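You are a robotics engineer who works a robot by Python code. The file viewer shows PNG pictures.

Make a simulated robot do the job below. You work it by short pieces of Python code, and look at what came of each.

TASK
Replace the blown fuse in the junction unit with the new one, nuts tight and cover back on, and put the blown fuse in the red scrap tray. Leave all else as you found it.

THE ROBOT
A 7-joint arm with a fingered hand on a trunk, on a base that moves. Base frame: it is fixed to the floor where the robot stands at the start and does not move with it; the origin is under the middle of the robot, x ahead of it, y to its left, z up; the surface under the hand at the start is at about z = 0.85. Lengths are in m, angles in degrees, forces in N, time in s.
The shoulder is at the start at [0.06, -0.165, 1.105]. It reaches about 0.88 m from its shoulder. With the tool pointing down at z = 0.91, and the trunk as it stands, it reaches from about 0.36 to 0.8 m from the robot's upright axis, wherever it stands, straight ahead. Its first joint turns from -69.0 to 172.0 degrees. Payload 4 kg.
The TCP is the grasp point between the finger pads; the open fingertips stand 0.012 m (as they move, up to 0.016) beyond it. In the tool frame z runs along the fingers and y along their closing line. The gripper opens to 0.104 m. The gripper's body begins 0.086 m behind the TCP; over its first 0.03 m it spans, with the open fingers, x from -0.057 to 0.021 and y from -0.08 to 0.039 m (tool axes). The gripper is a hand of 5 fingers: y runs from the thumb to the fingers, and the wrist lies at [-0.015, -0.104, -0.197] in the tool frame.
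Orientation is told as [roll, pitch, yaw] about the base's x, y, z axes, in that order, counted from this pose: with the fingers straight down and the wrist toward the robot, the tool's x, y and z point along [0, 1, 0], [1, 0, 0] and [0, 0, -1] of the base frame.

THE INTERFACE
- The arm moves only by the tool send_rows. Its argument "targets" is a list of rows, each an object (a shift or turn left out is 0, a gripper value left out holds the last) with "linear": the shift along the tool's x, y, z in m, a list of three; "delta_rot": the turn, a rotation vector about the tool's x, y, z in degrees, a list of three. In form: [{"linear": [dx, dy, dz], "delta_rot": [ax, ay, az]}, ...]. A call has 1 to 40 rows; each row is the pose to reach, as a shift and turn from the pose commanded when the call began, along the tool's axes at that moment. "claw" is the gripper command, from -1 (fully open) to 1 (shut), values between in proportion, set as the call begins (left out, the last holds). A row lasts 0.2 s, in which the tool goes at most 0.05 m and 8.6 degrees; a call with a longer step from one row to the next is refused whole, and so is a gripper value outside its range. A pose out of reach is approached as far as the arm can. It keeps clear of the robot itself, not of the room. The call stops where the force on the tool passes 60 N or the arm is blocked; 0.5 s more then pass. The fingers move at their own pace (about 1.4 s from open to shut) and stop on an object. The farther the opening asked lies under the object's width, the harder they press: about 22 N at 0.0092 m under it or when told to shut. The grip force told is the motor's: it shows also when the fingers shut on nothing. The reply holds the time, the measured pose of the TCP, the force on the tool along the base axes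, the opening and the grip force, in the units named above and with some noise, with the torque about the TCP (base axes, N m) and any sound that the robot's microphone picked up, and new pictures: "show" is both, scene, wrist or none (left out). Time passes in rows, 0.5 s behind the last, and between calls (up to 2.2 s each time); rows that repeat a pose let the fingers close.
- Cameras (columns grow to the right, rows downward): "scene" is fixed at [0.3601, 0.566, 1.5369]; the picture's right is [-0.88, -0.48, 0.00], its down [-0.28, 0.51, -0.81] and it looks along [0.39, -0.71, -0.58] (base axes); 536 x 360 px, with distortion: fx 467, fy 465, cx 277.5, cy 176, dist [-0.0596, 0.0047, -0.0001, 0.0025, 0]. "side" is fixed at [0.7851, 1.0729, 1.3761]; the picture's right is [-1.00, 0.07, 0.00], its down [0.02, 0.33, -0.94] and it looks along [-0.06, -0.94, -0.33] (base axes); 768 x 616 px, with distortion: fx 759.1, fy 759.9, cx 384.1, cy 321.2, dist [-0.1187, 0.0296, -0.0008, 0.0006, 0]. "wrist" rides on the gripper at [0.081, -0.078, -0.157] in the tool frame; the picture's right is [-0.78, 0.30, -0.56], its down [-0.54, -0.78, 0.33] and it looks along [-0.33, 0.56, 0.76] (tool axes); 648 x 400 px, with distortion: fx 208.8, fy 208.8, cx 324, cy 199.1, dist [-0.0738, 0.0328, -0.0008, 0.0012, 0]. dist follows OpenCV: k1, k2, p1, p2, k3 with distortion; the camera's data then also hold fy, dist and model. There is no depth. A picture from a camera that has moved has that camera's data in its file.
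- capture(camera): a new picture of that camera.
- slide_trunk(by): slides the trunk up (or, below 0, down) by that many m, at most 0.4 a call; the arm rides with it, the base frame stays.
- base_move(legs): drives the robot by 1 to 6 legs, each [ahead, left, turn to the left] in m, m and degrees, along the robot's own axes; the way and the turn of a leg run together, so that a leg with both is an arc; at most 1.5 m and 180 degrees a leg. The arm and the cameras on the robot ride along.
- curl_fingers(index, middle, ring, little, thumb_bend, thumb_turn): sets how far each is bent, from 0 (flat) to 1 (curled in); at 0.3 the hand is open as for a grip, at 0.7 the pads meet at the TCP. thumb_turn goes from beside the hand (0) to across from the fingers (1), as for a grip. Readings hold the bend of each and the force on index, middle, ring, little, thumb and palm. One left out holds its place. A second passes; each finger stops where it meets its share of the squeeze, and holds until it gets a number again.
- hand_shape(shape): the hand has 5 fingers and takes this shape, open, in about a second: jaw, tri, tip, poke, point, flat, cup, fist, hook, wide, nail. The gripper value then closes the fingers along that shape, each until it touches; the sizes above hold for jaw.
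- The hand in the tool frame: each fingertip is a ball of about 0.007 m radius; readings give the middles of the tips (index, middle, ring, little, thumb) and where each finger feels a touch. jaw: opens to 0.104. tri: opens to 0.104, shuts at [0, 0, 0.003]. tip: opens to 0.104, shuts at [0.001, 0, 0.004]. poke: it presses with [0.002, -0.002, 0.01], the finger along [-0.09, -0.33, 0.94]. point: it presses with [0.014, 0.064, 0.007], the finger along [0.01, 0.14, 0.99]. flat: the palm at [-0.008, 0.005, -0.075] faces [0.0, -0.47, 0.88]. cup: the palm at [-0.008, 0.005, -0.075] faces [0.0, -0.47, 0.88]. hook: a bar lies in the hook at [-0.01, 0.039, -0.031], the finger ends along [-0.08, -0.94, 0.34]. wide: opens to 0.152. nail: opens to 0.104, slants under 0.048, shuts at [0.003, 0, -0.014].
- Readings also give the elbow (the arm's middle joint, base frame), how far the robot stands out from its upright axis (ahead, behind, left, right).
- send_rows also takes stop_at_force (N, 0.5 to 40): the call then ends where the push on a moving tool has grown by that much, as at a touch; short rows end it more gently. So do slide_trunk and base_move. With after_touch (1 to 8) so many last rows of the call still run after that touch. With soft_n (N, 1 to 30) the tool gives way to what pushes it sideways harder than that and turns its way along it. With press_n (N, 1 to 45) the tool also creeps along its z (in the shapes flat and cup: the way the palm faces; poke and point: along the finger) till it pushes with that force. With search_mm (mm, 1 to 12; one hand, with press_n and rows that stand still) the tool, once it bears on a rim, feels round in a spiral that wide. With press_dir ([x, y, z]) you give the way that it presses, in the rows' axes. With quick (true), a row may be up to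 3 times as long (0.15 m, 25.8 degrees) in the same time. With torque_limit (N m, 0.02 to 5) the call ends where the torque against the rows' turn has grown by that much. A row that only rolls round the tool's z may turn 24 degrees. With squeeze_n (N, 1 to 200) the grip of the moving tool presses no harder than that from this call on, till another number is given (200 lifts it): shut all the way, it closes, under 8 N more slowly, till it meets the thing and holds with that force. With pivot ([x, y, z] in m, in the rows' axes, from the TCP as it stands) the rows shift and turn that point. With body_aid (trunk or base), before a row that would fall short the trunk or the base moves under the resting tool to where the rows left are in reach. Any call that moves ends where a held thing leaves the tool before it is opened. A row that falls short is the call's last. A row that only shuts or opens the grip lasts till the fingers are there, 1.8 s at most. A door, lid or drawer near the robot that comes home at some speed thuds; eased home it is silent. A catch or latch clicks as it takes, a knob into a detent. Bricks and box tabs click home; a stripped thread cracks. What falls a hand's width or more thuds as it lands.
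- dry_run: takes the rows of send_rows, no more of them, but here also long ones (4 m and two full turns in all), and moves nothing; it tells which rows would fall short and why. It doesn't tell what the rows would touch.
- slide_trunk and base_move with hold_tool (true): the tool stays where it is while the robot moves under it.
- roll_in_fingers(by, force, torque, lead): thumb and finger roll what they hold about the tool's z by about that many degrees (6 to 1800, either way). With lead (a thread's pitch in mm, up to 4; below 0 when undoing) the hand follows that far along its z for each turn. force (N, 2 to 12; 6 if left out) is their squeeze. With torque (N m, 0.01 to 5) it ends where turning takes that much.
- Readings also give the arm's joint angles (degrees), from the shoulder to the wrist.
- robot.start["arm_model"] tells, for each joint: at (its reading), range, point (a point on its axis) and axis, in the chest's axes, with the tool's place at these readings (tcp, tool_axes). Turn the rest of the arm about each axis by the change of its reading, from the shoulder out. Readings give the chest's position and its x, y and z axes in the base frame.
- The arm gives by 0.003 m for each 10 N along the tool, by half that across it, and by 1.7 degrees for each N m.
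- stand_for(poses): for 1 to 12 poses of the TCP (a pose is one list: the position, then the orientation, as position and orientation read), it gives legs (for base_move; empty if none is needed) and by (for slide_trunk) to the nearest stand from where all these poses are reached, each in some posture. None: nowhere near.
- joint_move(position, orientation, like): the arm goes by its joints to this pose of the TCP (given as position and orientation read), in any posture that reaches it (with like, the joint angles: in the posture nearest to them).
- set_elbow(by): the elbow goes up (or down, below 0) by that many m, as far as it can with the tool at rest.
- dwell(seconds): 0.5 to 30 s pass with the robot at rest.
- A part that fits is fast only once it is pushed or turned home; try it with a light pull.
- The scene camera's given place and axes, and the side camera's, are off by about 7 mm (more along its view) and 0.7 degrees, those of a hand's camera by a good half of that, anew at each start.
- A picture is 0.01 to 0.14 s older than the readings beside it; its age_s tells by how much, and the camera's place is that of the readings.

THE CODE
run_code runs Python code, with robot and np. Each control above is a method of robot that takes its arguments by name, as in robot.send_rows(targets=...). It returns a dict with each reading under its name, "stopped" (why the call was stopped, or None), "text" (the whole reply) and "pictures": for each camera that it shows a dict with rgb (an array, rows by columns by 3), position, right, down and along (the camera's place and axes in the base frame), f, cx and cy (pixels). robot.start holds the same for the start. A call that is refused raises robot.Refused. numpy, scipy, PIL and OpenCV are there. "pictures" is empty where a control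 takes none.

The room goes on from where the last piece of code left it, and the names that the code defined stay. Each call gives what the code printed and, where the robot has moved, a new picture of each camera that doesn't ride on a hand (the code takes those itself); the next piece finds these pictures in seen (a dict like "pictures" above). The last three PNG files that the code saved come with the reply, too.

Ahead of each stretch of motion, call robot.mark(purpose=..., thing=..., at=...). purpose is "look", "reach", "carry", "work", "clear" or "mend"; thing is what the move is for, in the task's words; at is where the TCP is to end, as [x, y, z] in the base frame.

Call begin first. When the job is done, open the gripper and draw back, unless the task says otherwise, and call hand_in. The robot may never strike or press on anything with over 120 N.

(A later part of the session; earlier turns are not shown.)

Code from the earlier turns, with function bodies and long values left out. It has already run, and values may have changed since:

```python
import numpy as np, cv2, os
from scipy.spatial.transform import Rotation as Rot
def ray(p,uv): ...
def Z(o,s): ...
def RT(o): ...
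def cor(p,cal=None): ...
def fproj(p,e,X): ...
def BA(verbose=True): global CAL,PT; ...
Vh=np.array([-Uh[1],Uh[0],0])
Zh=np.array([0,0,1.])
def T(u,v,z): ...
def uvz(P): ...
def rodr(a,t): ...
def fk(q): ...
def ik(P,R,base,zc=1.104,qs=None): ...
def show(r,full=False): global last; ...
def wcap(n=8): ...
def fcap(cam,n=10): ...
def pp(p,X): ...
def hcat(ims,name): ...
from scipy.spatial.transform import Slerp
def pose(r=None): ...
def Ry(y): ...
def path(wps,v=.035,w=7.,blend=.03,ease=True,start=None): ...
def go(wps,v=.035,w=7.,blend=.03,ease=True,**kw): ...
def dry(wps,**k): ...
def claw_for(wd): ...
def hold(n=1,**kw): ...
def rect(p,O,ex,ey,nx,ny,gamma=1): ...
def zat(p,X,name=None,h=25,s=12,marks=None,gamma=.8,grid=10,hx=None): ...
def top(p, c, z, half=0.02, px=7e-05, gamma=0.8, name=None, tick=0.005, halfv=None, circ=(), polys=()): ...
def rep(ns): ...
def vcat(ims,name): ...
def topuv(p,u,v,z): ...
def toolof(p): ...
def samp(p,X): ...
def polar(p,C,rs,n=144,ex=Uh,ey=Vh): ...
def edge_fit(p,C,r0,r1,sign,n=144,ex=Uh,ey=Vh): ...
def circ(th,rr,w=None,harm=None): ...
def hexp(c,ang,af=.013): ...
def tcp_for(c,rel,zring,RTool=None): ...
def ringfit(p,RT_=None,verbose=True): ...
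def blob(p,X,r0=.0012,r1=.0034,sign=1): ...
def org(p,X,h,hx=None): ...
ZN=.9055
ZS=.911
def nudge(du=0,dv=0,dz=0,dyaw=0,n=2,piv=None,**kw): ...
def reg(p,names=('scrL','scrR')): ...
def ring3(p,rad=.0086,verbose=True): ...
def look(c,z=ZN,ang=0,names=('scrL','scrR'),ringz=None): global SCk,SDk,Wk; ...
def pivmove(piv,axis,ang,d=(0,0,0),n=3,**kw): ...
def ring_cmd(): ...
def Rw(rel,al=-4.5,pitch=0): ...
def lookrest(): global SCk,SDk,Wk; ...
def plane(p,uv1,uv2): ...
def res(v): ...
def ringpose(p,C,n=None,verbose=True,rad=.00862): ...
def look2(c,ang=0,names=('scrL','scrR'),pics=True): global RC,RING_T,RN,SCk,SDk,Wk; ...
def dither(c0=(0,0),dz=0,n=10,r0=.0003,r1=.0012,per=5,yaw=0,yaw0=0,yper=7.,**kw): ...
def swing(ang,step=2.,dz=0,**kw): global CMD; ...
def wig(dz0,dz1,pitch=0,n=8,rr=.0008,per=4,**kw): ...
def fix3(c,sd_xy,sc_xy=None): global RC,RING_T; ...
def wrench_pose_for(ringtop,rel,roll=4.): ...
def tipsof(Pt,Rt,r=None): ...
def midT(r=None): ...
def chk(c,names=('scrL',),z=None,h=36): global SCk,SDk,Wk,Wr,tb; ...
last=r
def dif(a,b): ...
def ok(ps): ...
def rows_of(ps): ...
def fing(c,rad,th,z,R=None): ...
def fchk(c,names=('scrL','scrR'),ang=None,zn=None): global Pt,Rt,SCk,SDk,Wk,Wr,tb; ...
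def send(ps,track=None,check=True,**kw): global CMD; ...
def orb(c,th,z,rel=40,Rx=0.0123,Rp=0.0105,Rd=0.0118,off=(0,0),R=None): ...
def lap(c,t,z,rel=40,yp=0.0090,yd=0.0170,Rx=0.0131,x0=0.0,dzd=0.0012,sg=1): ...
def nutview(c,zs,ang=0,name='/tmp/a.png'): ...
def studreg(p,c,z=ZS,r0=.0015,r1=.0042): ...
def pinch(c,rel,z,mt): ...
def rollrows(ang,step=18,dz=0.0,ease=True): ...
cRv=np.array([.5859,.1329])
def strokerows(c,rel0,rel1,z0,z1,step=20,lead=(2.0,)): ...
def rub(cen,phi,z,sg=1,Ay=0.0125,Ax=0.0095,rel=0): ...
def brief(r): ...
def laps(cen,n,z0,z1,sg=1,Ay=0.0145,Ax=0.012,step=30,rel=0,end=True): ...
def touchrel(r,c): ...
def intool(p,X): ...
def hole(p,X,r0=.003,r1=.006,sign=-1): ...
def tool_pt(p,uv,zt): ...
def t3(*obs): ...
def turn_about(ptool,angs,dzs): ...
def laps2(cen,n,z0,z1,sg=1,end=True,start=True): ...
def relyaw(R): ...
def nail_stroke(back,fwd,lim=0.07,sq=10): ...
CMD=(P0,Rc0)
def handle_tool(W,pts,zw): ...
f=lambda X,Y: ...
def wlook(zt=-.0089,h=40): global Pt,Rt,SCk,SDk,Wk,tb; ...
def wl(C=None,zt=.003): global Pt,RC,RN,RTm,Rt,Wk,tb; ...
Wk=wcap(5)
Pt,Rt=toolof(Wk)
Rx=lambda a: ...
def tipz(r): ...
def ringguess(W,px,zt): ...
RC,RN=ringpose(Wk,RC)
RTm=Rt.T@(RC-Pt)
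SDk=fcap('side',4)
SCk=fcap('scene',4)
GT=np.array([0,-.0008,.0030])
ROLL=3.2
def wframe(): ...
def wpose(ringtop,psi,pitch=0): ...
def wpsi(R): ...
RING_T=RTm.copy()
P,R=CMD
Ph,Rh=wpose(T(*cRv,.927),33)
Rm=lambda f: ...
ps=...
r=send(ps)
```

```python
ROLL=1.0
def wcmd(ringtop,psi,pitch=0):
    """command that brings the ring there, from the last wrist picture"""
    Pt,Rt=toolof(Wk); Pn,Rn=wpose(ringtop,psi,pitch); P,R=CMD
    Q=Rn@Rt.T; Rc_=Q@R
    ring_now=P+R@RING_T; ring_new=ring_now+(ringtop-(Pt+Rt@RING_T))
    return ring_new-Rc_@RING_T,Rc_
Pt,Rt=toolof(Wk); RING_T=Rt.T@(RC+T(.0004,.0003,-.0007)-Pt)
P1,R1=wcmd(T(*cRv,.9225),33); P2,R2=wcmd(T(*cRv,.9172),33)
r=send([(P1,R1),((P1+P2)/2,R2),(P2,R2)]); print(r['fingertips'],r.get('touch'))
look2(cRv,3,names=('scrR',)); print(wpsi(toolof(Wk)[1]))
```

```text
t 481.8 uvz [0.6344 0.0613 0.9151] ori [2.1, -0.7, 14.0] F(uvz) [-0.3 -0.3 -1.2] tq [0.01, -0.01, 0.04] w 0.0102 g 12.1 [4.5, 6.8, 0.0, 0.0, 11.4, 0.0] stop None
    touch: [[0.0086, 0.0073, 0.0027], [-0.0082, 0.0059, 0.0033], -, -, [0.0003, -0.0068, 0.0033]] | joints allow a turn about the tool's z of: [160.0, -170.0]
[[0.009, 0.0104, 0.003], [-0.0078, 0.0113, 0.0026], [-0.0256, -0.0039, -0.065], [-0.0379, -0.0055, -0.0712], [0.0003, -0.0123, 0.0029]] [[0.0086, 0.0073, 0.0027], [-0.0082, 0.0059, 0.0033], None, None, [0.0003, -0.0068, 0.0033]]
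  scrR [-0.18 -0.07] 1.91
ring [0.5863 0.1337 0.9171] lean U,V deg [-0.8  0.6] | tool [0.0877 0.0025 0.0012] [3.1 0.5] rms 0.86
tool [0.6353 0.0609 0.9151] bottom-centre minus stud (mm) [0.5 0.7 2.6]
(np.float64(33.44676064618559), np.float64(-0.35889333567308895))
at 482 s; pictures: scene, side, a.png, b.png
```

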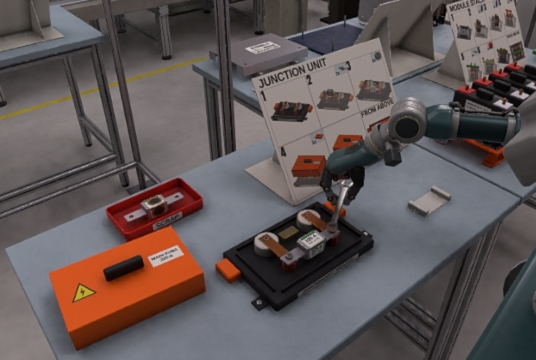

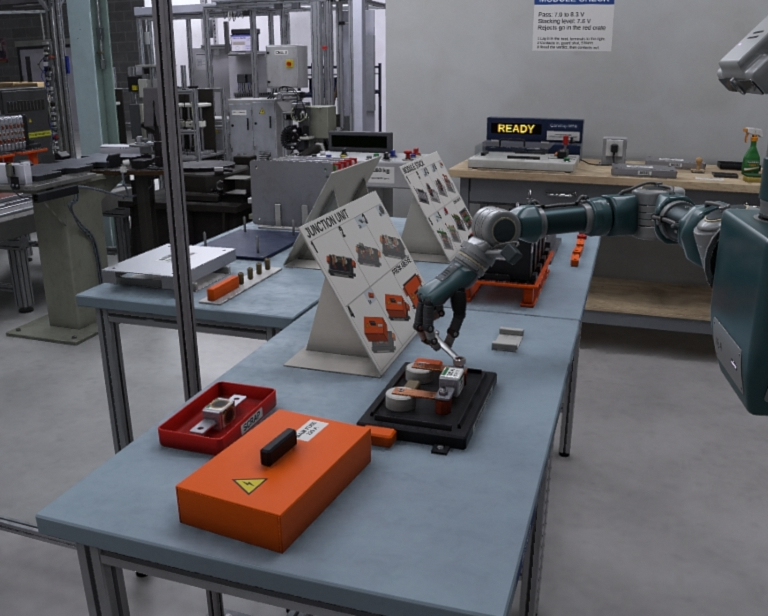

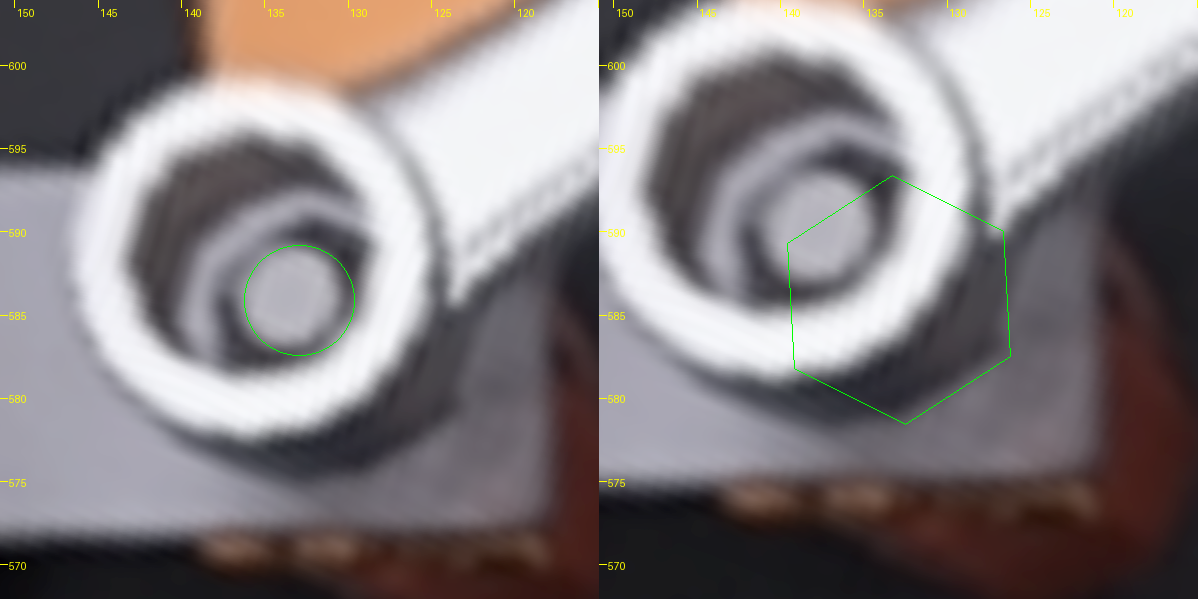

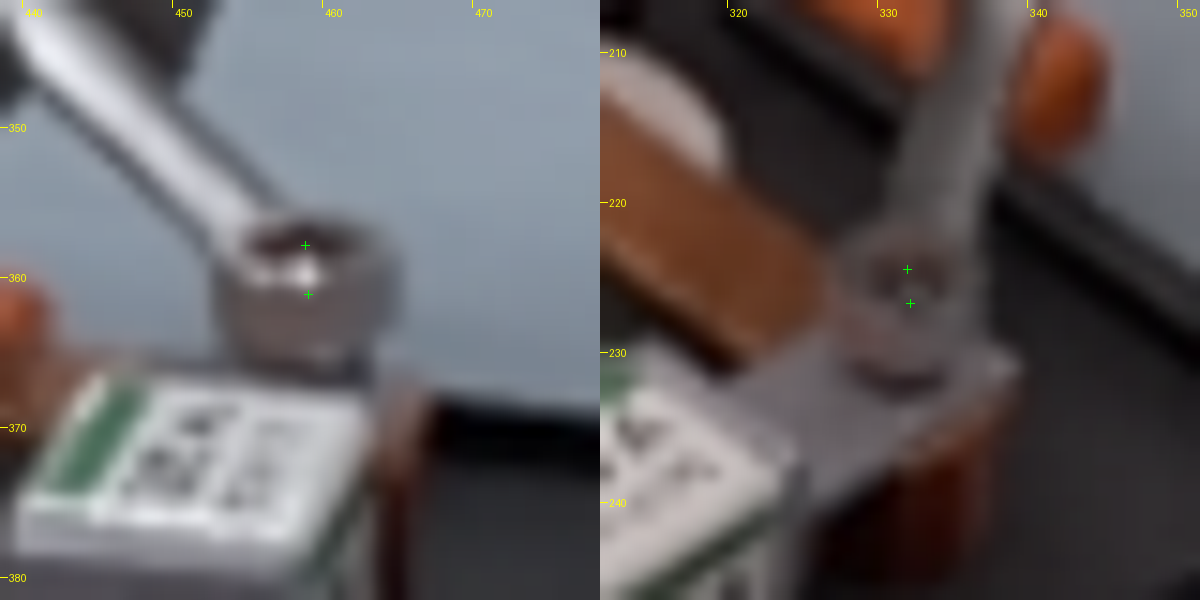

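```python
robot.mark(purpose='work',thing='right nut',at=[float(x) for x in CMD[0]-[0,0,.007]])
r=dither(c0=(-.0003,-.0004),dz=-.0047,n=8,r0=.0002,r1=.0008,per=4,yaw=1.5,yper=6.); print(r['fingertips'],r.get('touch'))
look2(cRv,3,names=('scrR',)); print(wpsi(toolof(Wk)[1]))
```

```text
t 484.0 uvz [0.6341 0.0602 0.9117] ori [2.0, -0.8, 14.0] F(uvz) [-1.1  0.6 -0.9] tq [0.02, 0.0, 0.04] w 0.0093 g 11.6 [4.0, 7.1, 0.1, 0.1, 11.2, 0.0] stop None
    touch: [[0.0087, 0.0061, 0.0035], [-0.0085, 0.0061, 0.0037], -, -, [-0.0002, -0.0082, 0.0032]] | joints allow a turn about the tool's z of: [160.0, -170.0]
[[0.0078, 0.0117, 0.0038], [-0.0086, 0.0104, 0.0031], [-0.0256, -0.0039, -0.065], [-0.0379, -0.0055, -0.0712], [0.0005, -0.0129, 0.0035]] [[0.0087, 0.0061, 0.0035], [-0.0085, 0.0061, 0.0037], None, None, [-0.0002, -0.0082, 0.0032]]
  scrR [-0.31 -1.25] 1.86
ring [0.5863 0.1335 0.9125] lean U,V deg [-1.9 -0.9] | tool [0.0877 0.0037 0.0014] [ 2.4 -1.3] rms 0.76
tool [0.6342 0.0599 0.9107] bottom-centre minus stud (mm) [ 0.7  0.7 -2. ]
(np.float64(32.51993203874318), np.float64(-0.22930861202452832))
at 484 s; pictures: scene, side, a.png, b.png
```

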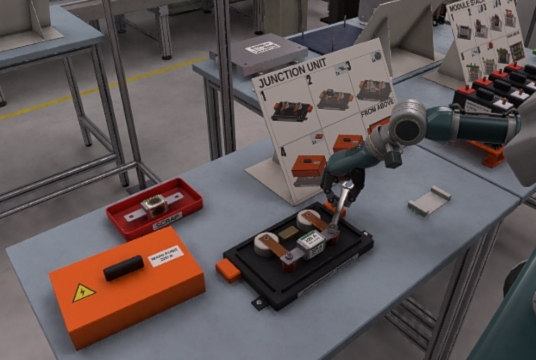

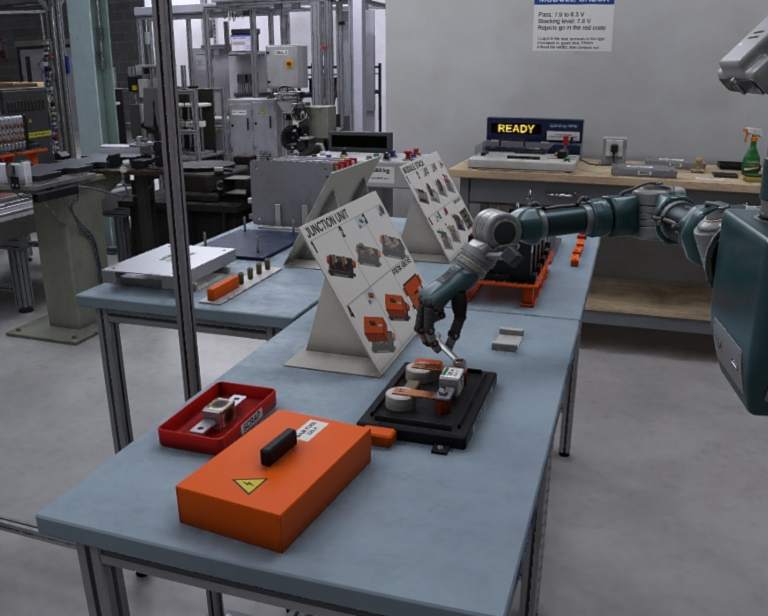

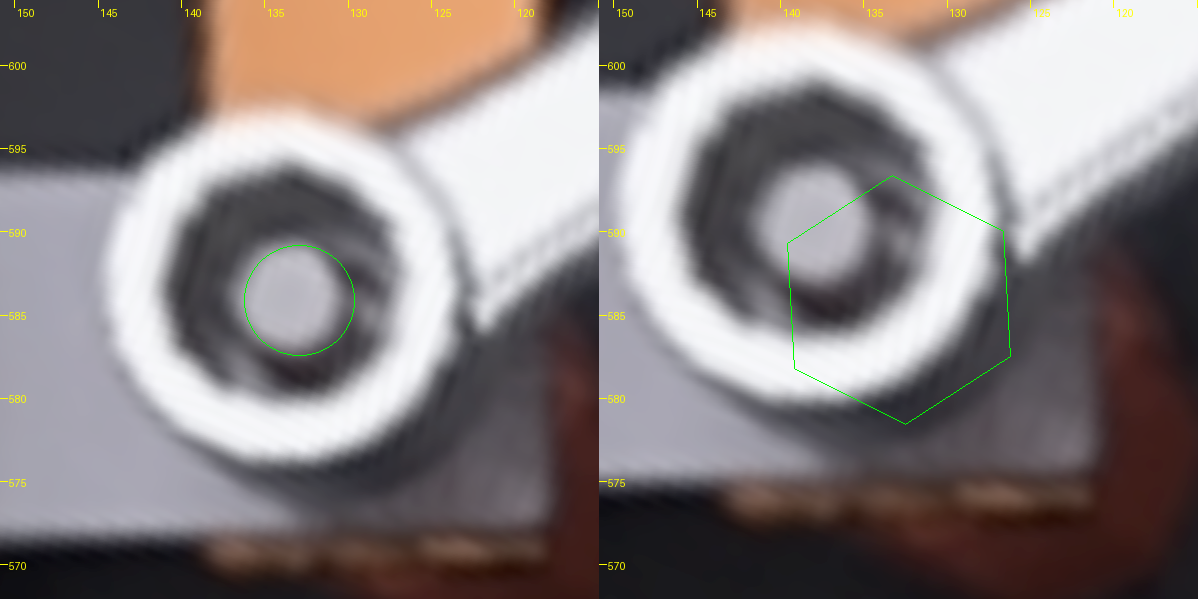

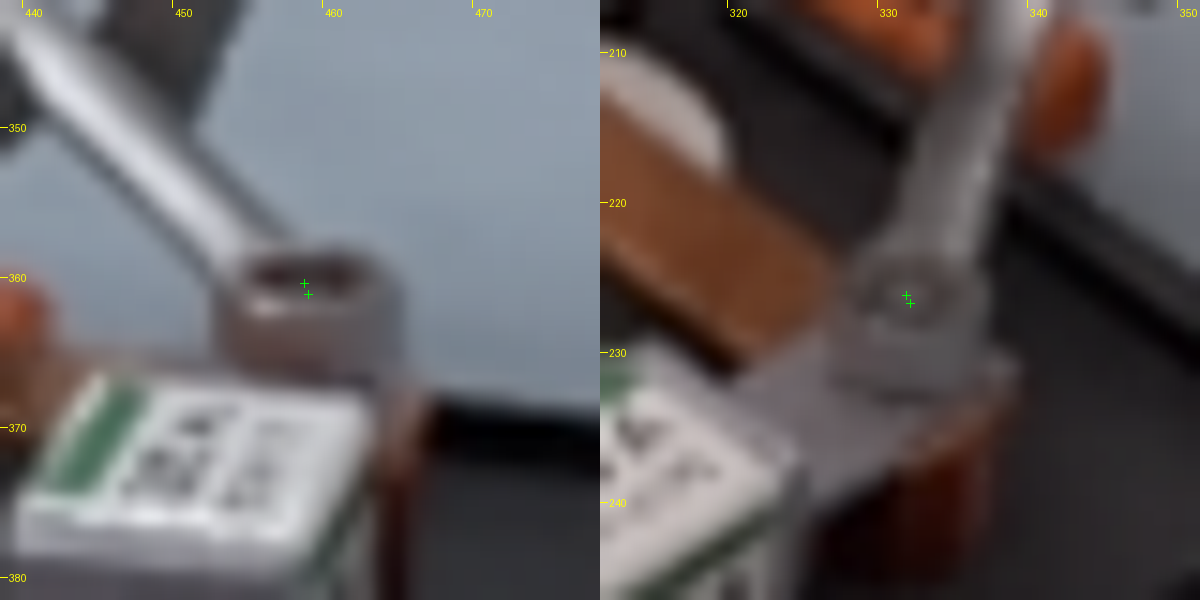

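```python
r=dither(c0=(0,0),dz=-.0033,n=6,r0=.0003,r1=.0007,per=3.5,yaw=1.2,yper=6.); print(r['fingertips'],r.get('touch'))
look2(cRv,3,names=('scrR',)); print(wpsi(toolof(Wk)[1]))
```

```text
t 485.5 uvz [0.6344 0.0596 0.9077] ori [2.2, -0.8, 13.7] F(uvz) [ 0.5  0.7 -1.2] tq [-0.01, -0.02, 0.01] w 0.0093 g 12.0 [3.9, 6.9, 0.0, 0.0, 11.0, 0.1] stop None
    touch: [[0.0088, 0.0057, 0.0029], [-0.0091, 0.0063, 0.0026], -, -, [0.0001, -0.008, 0.0029]] | joints allow a turn about the tool's z of: [160.0, -170.0]
[[0.0078, 0.0117, 0.0038], [-0.0086, 0.0104, 0.0031], [-0.0256, -0.0039, -0.065], [-0.0379, -0.0055, -0.0712], [0.0005, -0.0129, 0.0035]] [[0.0088, 0.0057, 0.0029], [-0.0091, 0.0063, 0.0026], None, None, [0.0001, -0.008, 0.0029]]
  scrR [-1.02 -0.5 ] 1.89
ring [0.5856 0.1325 0.9137] lean U,V deg [ 1.2 -3.5] | tool [ 0.0876  0.0032 -0.0027] [-1.2 -0.4] rms 0.69
tool [0.6335 0.0593 0.9074] bottom-centre minus stud (mm) [-0.4  0.1 -0.8]
(np.float64(32.63507359132973), np.float64(-3.135300983530003))
at 486 s; pictures: scene, side, a.png, b.png
```

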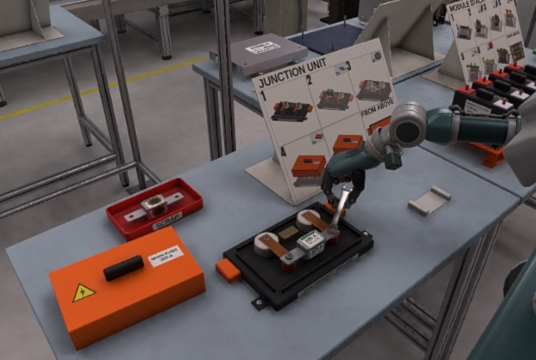

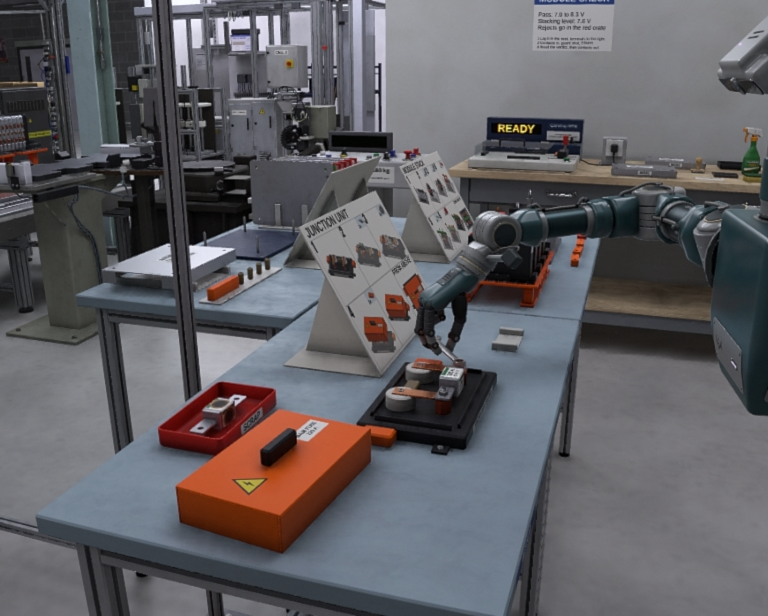

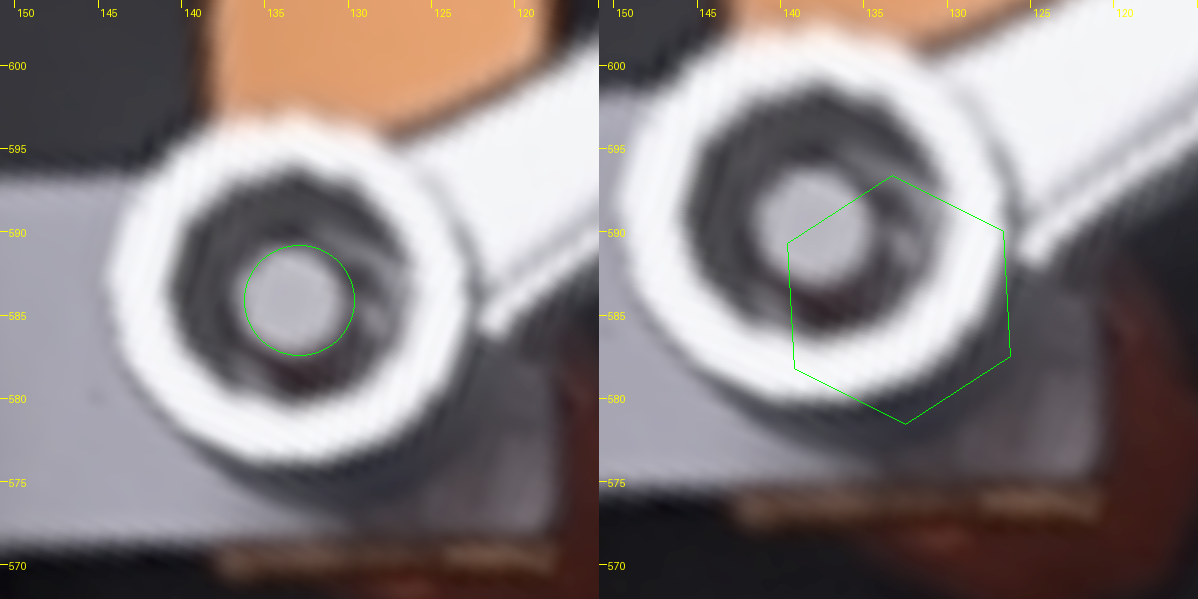

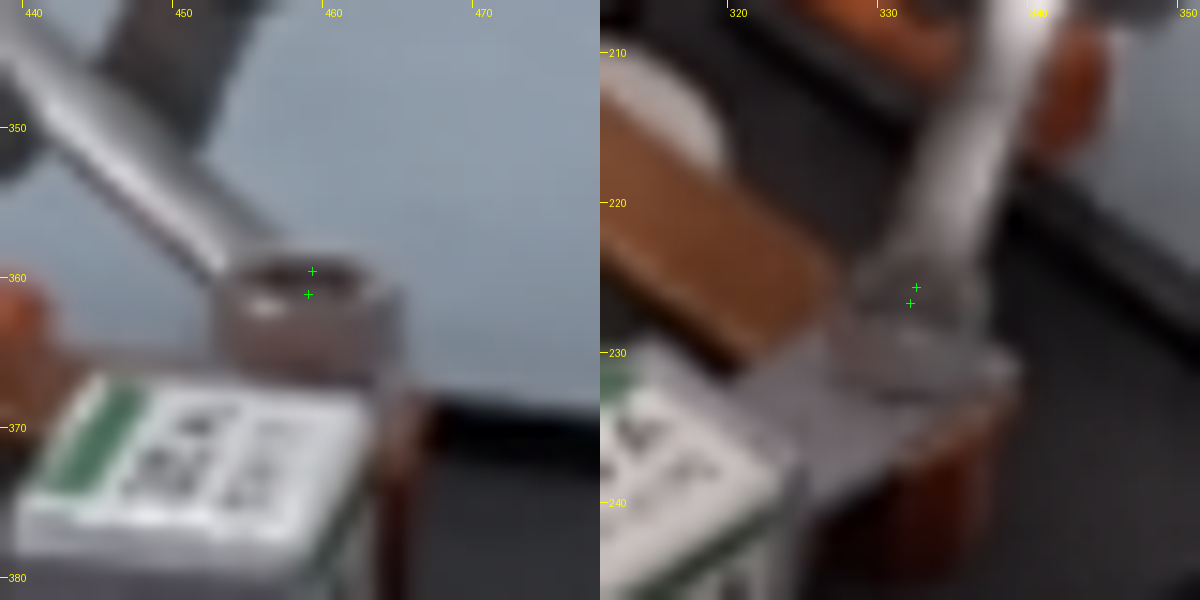

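```python
def seek(c,z0,z1,psi,amp,n=10,rr=.0004,per=3.3,pitch=0.,**kw):
    ps=[]
    for k in range(1,n+1):
        f=k/n; a=2*np.pi*k/per; q=rr*(k<n)
        ps.append(wcmd(T(c[0]+q*np.cos(a),c[1]+q*np.sin(a),z0+(z1-z0)*min(1,1.5*f)),psi+amp*np.sin(2*np.pi*f),pitch))
    return send(ps,**kw)
ROLL=0.3
r=seek((.5858,.1330),.9130,.9112,32.5,-4.5,n=12,pitch=.7); print(r['fingertips'],r.get('touch'))
look2(cRv,3,names=('scrR',)); print(wpsi(toolof(Wk)[1]))
```

```text
t 488.4 uvz [0.6349 0.0615 0.9107] ori [-1.9, -0.5, 13.9] F(uvz) [-0.8  0.3 -1.2] tq [0.0, 0.01, 0.0] w 0.0086 g 11.9 [3.5, 8.2, 0.1, 0.0, 11.9, 0.0] stop None
    touch: [[0.0074, 0.0064, 0.0044], [-0.0088, 0.0063, 0.0027], -, -, [0.0001, -0.0074, 0.0028]] | joints allow a turn about the tool's z of: [160.0, -170.0]
[[0.0082, 0.0104, 0.0038], [-0.0086, 0.0104, 0.0031], [-0.0256, -0.0039, -0.065], [-0.0379, -0.0055, -0.0712], [0.0005, -0.0129, 0.0035]] [[0.0074, 0.0064, 0.0044], [-0.0088, 0.0063, 0.0027], None, None, [0.0001, -0.0074, 0.0028]]
  scrR [ 0.01 -1.02] 1.97
ring [0.5857 0.1331 0.9091] lean U,V deg [-1.7  1.6] | tool [ 0.0874  0.0018 -0.0019] [0.4 0. ] rms 0.92
tool [0.6351 0.0609 0.9101] bottom-centre minus stud (mm) [ 0.1 -0.1 -5.4]
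(np.float64(33.821716884772805), np.float64(1.6396450316675422))
at 488 s; pictures: scene, side, a.png, b.png
```

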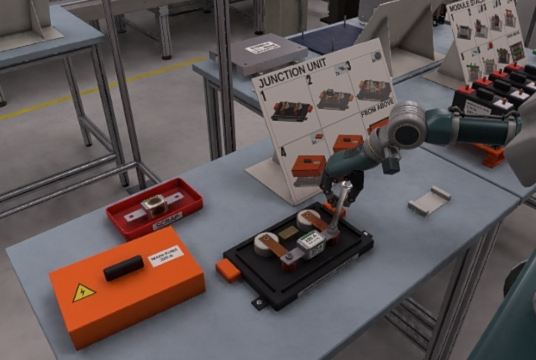

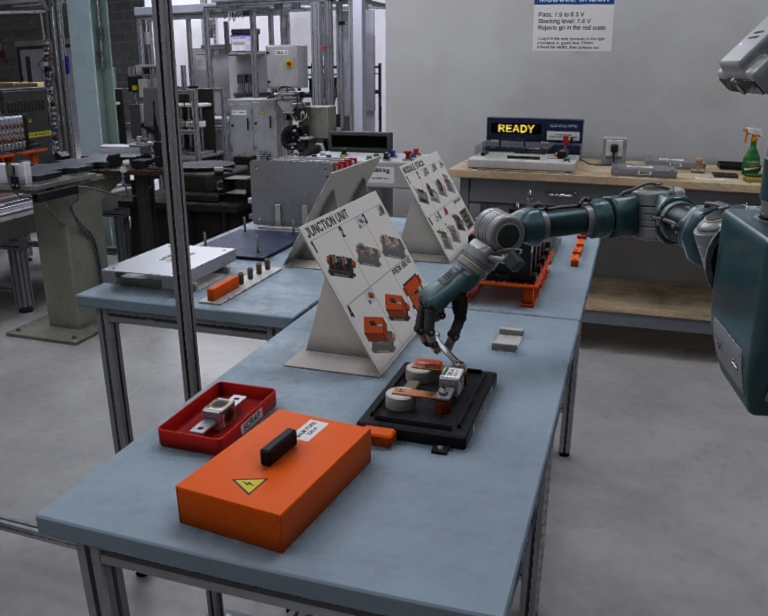

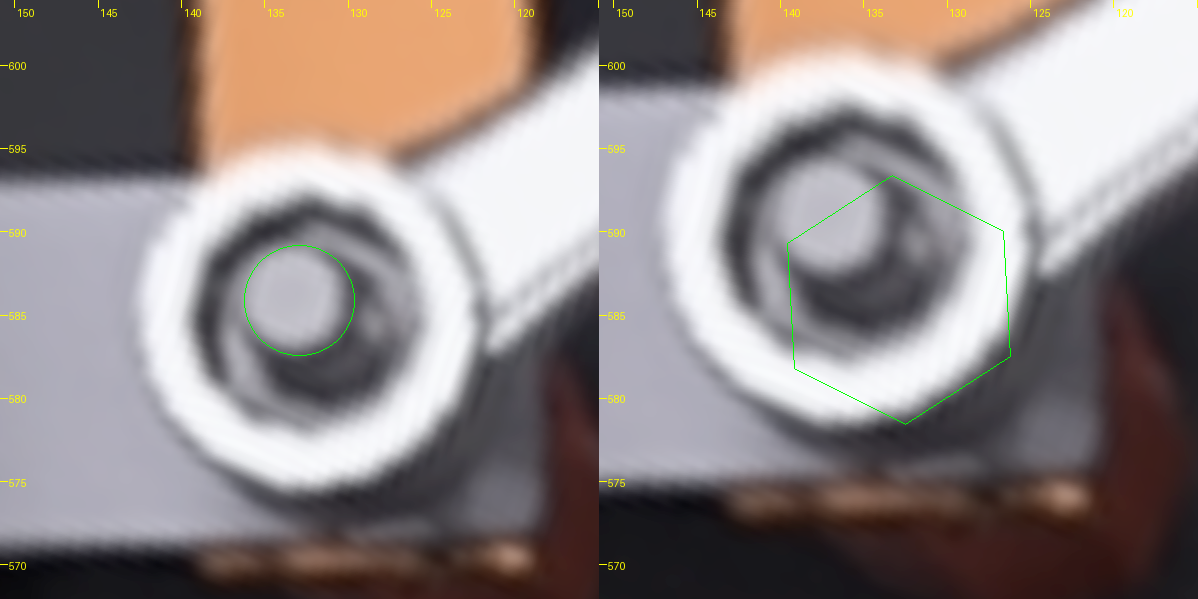

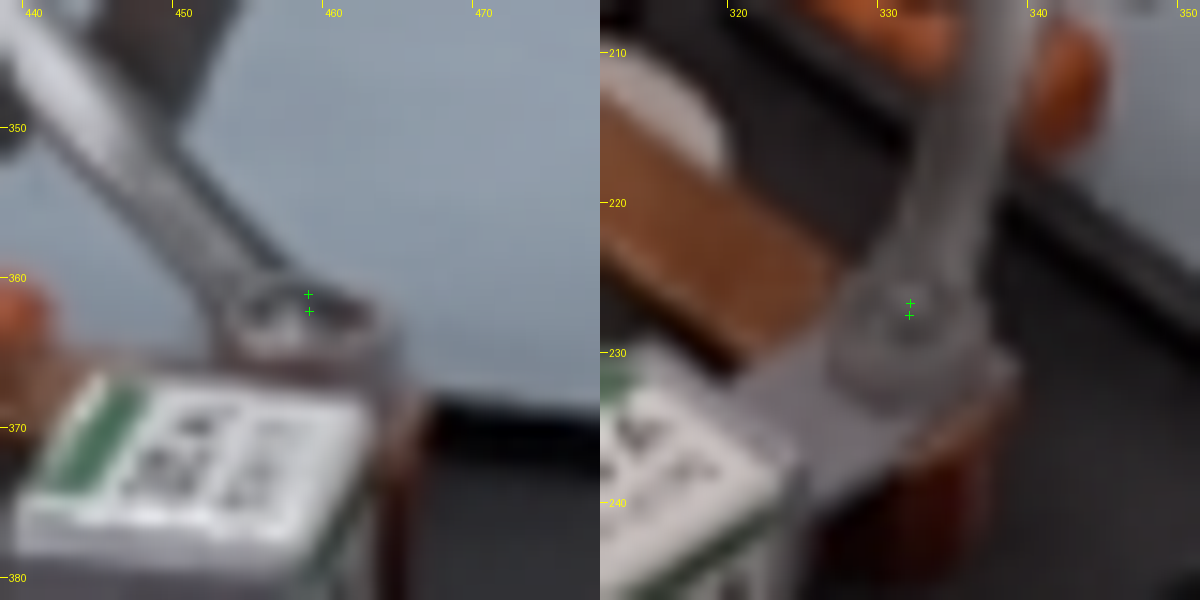

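```python
PIV=CMD[0]+CMD[1]@RING_T; Pm,Rm_=pose(last); NUT=Pm+Rm_@RING_T
print(uvz(PIV),uvz(NUT))
def hang(c,W=None,r0=.02,r1=.06,z=None):
    """direction of the handle (psi) from the wrist picture: centre of the bright band on arcs round the stud"""
    W=Wk if W is None else W; Pt,Rt=toolof(W)
    a=uvz(RC-(Pt+Rt@GT)); return np.degrees(np.arctan2(-a[0],a[1]))
r=swing(-12,step=1.2,stop_at_force=5); print(r.get('touch'))
look2(cRv,3,names=('scrR',),pics=False); print(wpsi(toolof(Wk)[1]))
top(Wk,(.61,.10),.907,half=.04,halfv=.05,px=1e-4,name='/tmp/a.png',polys=[[(cRv[0],cRv[1]),(cRv[0]+.08*np.cos(np.radians(270+a)),cRv[1]+.08*np.sin(np.radians(270+a)))] for a in (33,28,23)]);
```

```text
[0.58597291 0.13396178 0.90977211] [0.58566348 0.13374607 0.90967418]
t 490.7 uvz [0.6199 0.0529 0.9117] ori [-1.7, -0.3, 2.0] F(uvz) [-0.4  1.5 -0.8] tq [0.02, 0.0, 0.02] w 0.0086 g 12.2 [3.6, 8.4, 0.1, 0.1, 11.2, 0.0] stop None
    touch: [[0.0076, 0.0058, 0.0036], [-0.0099, 0.0055, 0.0029], -, -, [-0.0011, -0.0079, 0.0023]] | joints allow a turn about the tool's z of: [140.0, -190.0]
  torque on the tool about the stud 0.04 F tool [1.5 0.2 0.8] tips [[0.0082, 0.0104, 0.0038], [-0.0086, 0.0104, 0.0031], [0.0005, -0.0129, 0.0035]]
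[[0.0076, 0.0058, 0.0036], [-0.0099, 0.0055, 0.0029], None, None, [-0.0011, -0.0079, 0.0023]]
  scrR [-0.2 -0.3] 2.01
ring [0.5858 0.1333 0.9092] lean U,V deg [-1.5  3.5] | tool [ 0.0875  0.0012 -0.0017] [2.2 0.3] rms 0.95
tool [0.6196 0.0526 0.91  ] bottom-centre minus stud (mm) [ 0.1 -0.1 -5.3]
(np.float64(22.18434338511997), np.float64(1.5314432272381044))
at 491 s; pictures: scene, side, a.png
```

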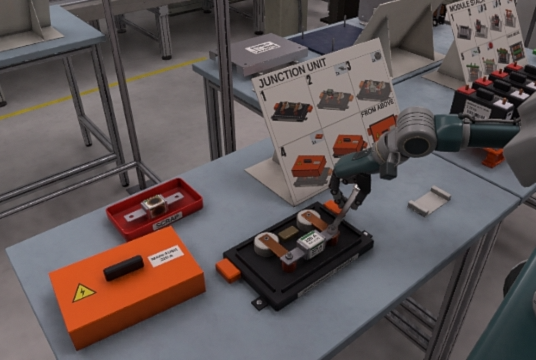

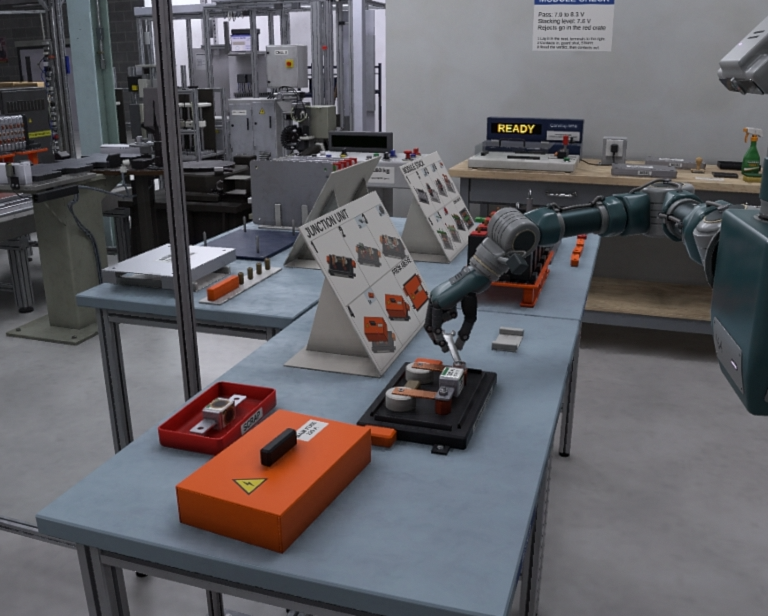

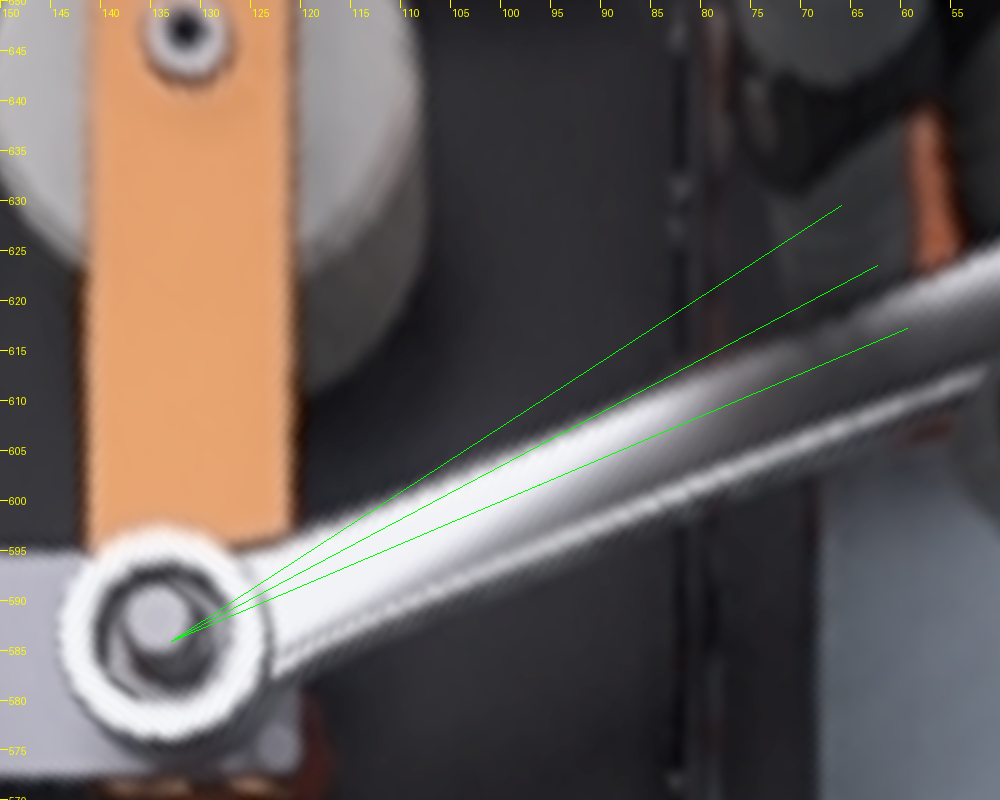

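```python
r=swing(-20,step=1.4,stop_at_force=4.5); print(r.get('touch'))
look2(cRv,3,names=('scrR',),pics=False); print(wpsi(toolof(Wk)[1]))
a0=wpsi(toolof(Wk)[1])[0]
hcat([top(Wk,(.60,.10),.907,half=.035,halfv=.05,px=1.2e-4,polys=[[(cRv[0],cRv[1]),(cRv[0]+.08*np.cos(np.radians(270+a)),cRv[1]+.08*np.sin(np.radians(270+a)))] for a in (a0,)]),top(Wk,cRv,ZN,half=.014,px=4.8e-5,gamma=.7)],'/tmp/a.png');
```

```text
t 494.0 uvz [0.5877 0.0465 0.9108] ori [-1.6, -0.4, -18.0] F(uvz) [ 0.8  2.5 -1.6] tq [0.02, 0.0, 0.02] w 0.0086 g 11.8 [3.9, 8.1, 0.0, 0.0, 10.7, 0.1] stop None
    touch: [[0.008, 0.0058, 0.0038], [-0.0088, 0.0066, 0.0022], -, -, [0.0003, -0.0086, 0.0031]] | joints allow a turn about the tool's z of: [120.0, -210.0]
  torque on the tool about the stud 0.1 F tool [2.5 1.  1.5] tips [[0.0082, 0.0104, 0.0038], [-0.0087, 0.0112, 0.0028], [0.0005, -0.0129, 0.0035]]
[[0.008, 0.0058, 0.0038], [-0.0088, 0.0066, 0.0022], None, None, [0.0003, -0.0086, 0.0031]]
  scrR [0.92 0.56] 2.0
ring [0.5849 0.1335 0.9097] lean U,V deg [-1.2  2.4] | tool [ 0.0877  0.0019 -0.0013] [ 0.9 -0.6] rms 0.84
tool [0.5884 0.0458 0.9109] bottom-centre minus stud (mm) [-0.8  0.2 -4.8]
(np.float64(1.731528957672617), np.float64(1.7506820803053307))
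at 494 s; pictures: scene, side, a.png
```

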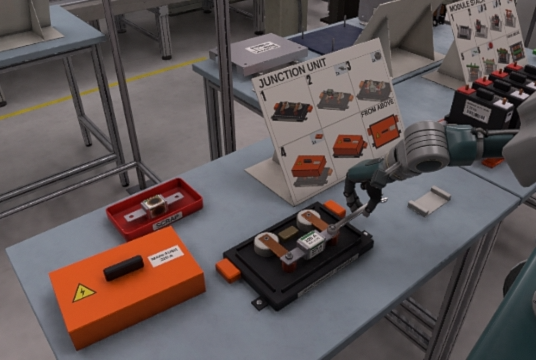

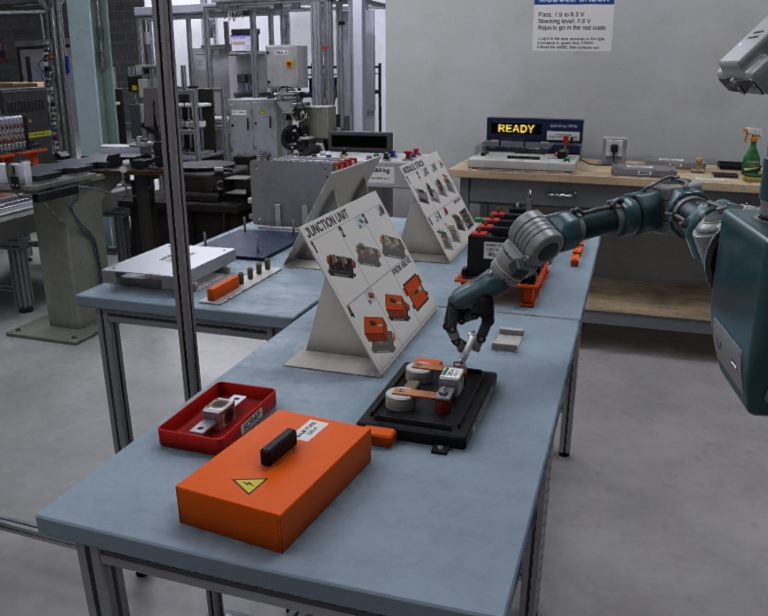

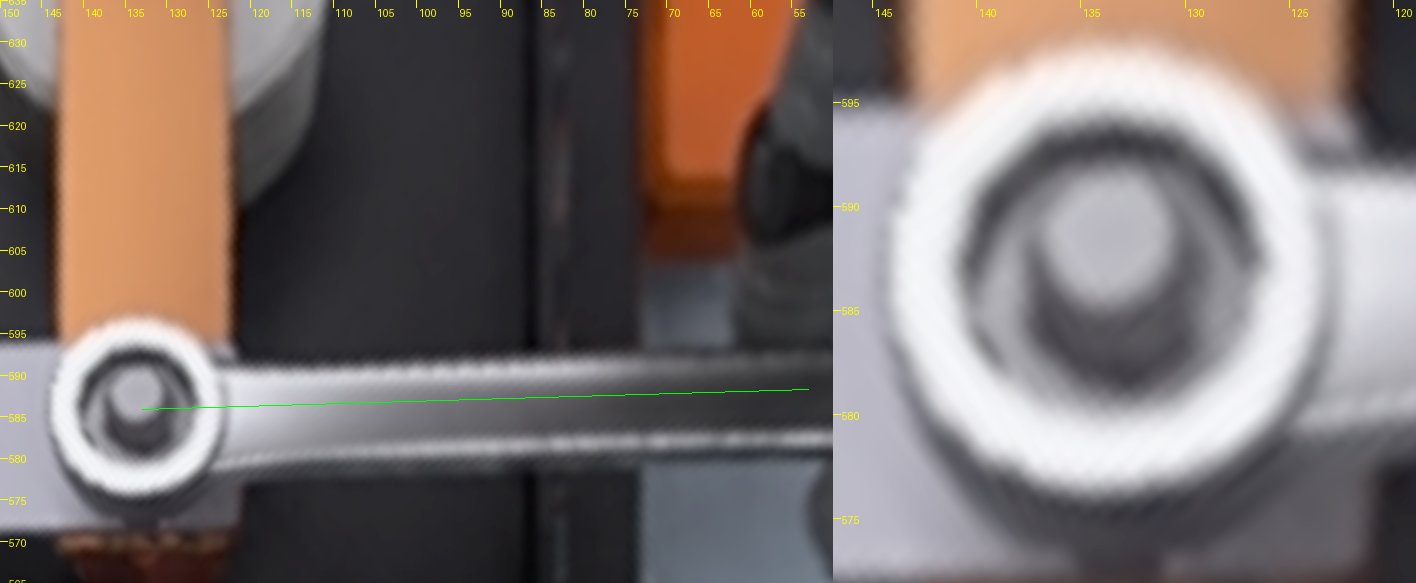

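```python
def swing2(ang,step=1.5,dx=0,dz=0,**kw):
    """turn about the stud; dx shifts the hand toward the ring in the first rows"""
    global CMD,PIV
    P,R=CMD; xh=np.r_[R[:2,0],0]; xh/=np.linalg.norm(xh); n=int(np.ceil(abs(ang)/step)); ps=[]
    for k in range(1,n+1):
        Q=rodr(Zh,np.radians(ang*k/n)); g=min(1,k/3)
        ps.append((PIV+Q@(P+xh*dx*g-PIV)+[0,0,dz*g],Q@R))
    if not ok(ps): raise RuntimeError('dry')
    r=robot.send_rows(targets=rows_of(ps),**kw); show(r)
    if r['stopped']:
        a=relyaw(pose(r)[1])-relyaw(R)-YOFF; Q=rodr(Zh,np.radians(a)); CMD=(PIV+Q@(P+xh*dx-PIV)+[0,0,dz],Q@R)
    else: CMD=ps[-1]
    tqs(r); return r
def tqs(r):
    F=np.array(r.get('mean force',r['wrist_force'])); Pm,Rm=pose(r)
    print('  torque about stud',round(np.cross(Pm-NUT,F)[2]+r['torque'][2],2),'F tool',(Rm.T@F).round(1),'tips',[r['fingertips'][i] for i in(0,1,4)])
YOFF=relyaw(pose(last)[1])-relyaw(CMD[1]); print(YOFF)
P,R=CMD
for a in (-30,-45,-60,-75,-90):
    Q=[rodr(Zh,np.radians(x)) for x in np.linspace(0,a,12)[1:]]; print(a,ok([(PIV+q@(P-PIV),q@R) for q in Q]))
r=swing2(-28,step=1.6,dx=.0008,stop_at_force=4.5); print(r.get('touch'))
def wv(c,names):
    look2(c,3,names=names,pics=False); a0=wpsi(toolof(Wk)[1]); print(a0); a0=a0[0]
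    m=np.array(c)+.03*np.array([np.cos(np.radians(270+a0)),np.sin(np.radians(270+a0))])
    hcat([top(Wk,m,.907,half=.045,halfv=.045,px=1.5e-4,polys=[[(c[0],c[1]),(c[0]+.08*np.cos(np.radians(270+a0)),c[1]+.08*np.sin(np.radians(270+a0)))]]),top(Wk,c,ZN,half=.014,px=4.7e-5,gamma=.7)],'/tmp/a.png')
wv(cRv,('scrR',))
```

```text
0.19169000283494597
-30 True
-45 True
-60 True
-75 True
-90 True
t 498.0 uvz [0.5482 0.0561 0.911 ] ori [-1.6, -0.4, -46.1] F(uvz) [ 2.   0.4 -1.6] tq [0.01, -0.01, 0.01] w 0.0083 g 12.2 [4.6, 7.8, 0.0, 0.1, 10.0, 0.1] stop None
    touch: [[0.0084, 0.0068, 0.004], [-0.0102, 0.0074, 0.0047], -, -, [-0.0009, -0.0069, 0.0024]] | joints allow a turn about the tool's z of: [80.0, -250.0]
  torque about stud 0.15 F tool [1.2 1.7 1.6] tips [[0.0083, 0.0126, 0.0042], [-0.0106, 0.0113, 0.0034], [-0.0003, -0.0118, 0.0024]]
[[0.0084, 0.0068, 0.004], [-0.0102, 0.0074, 0.0047], None, None, [-0.0009, -0.0069, 0.0024]]
  scrR [0.55 0.72] 2.07
ring [0.5839 0.1342 0.9117] lean U,V deg [1.1 3.6] | tool [ 0.0872  0.0005 -0.0025] [ 2.2 -0. ] rms 0.86
tool [0.5469 0.0552 0.9116] bottom-centre minus stud (mm) [-2.2  0.7 -2.8]
(np.float64(-25.611199622526495), np.float64(0.8862640102949657))
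at 498 s; pictures: scene, side, a.png
```

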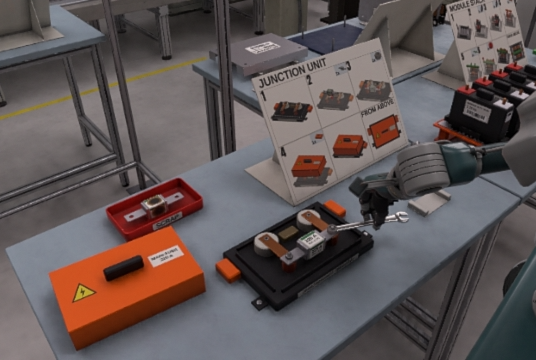

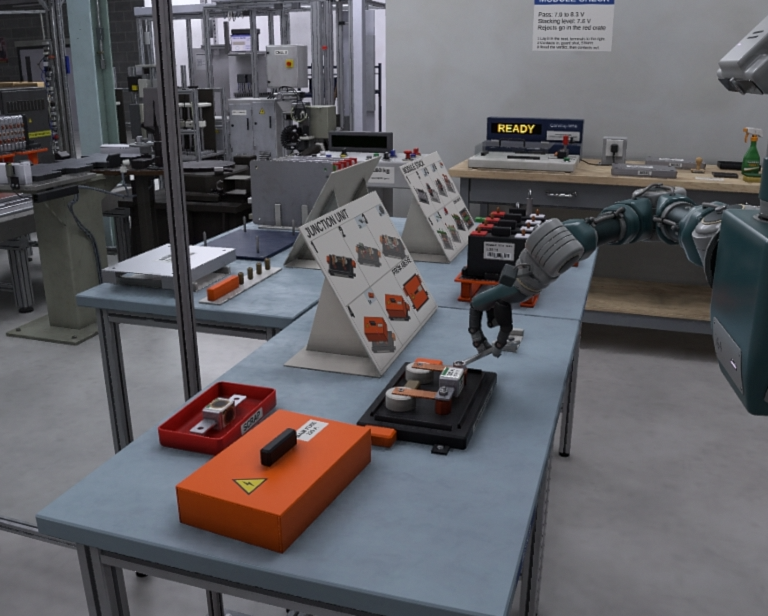

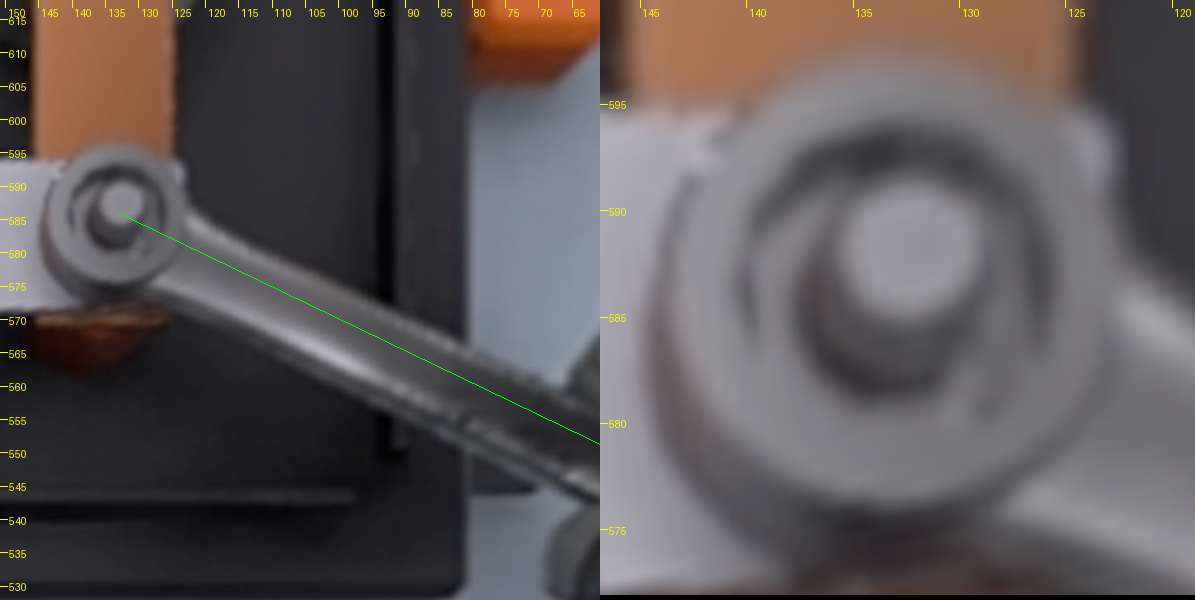

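```python
r=swing2(-30,step=1.8,dx=.0003,dz=-.0007,stop_at_force=4.0); print(r.get('touch'))
wv(cRv,('scrR',))
hcat([zat(SDk,T(*cRv,.91),h=20,s=15,marks=[RC,T(*cRv,ZS)]),zat(SCk,T(*cRv,.91),h=20,s=15,marks=[RC,T(*cRv,ZS)])],'/tmp/b.png')
```

```text
t 501.8 uvz [0.5144 0.0829 0.9098] ori [-1.7, -0.7, -75.8] F(uvz) [ 3.  -2.6 -2.1] tq [-0.01, 0.01, 0.04] w 0.0085 g 11.9 [4.5, 8.9, 0.0, 0.0, 9.6, 0.1] stop None
    touch: [[0.008, 0.0066, 0.0032], [-0.0087, 0.0066, 0.0047], -, -, [-0.0001, -0.0075, 0.0028]] | joints allow a turn about the tool's z of: [40.0, -20.0]
  torque about stud 0.38 F tool [0.9 3.8 2.1] tips [[0.0083, 0.0126, 0.0042], [-0.0097, 0.0115, 0.004], [-0.0003, -0.0118, 0.0024]]
[[0.008, 0.0066, 0.0032], [-0.0087, 0.0066, 0.0047], None, None, [-0.0001, -0.0075, 0.0028]]
  scrR [0.11 0.43] 2.23
ring [0.5874 0.1317 0.9058] lean U,V deg [ 3.8 -4.6] | tool [0.0877 0.002  0.0013] [-1.3  6.8] rms 1.55
tool [0.515  0.0822 0.9097] bottom-centre minus stud (mm) [ 0.9 -0.5 -8.7]
(np.float64(-56.18968417415712), np.float64(3.565269990895656))
at 502 s; pictures: scene, side, a.png, b.png
```

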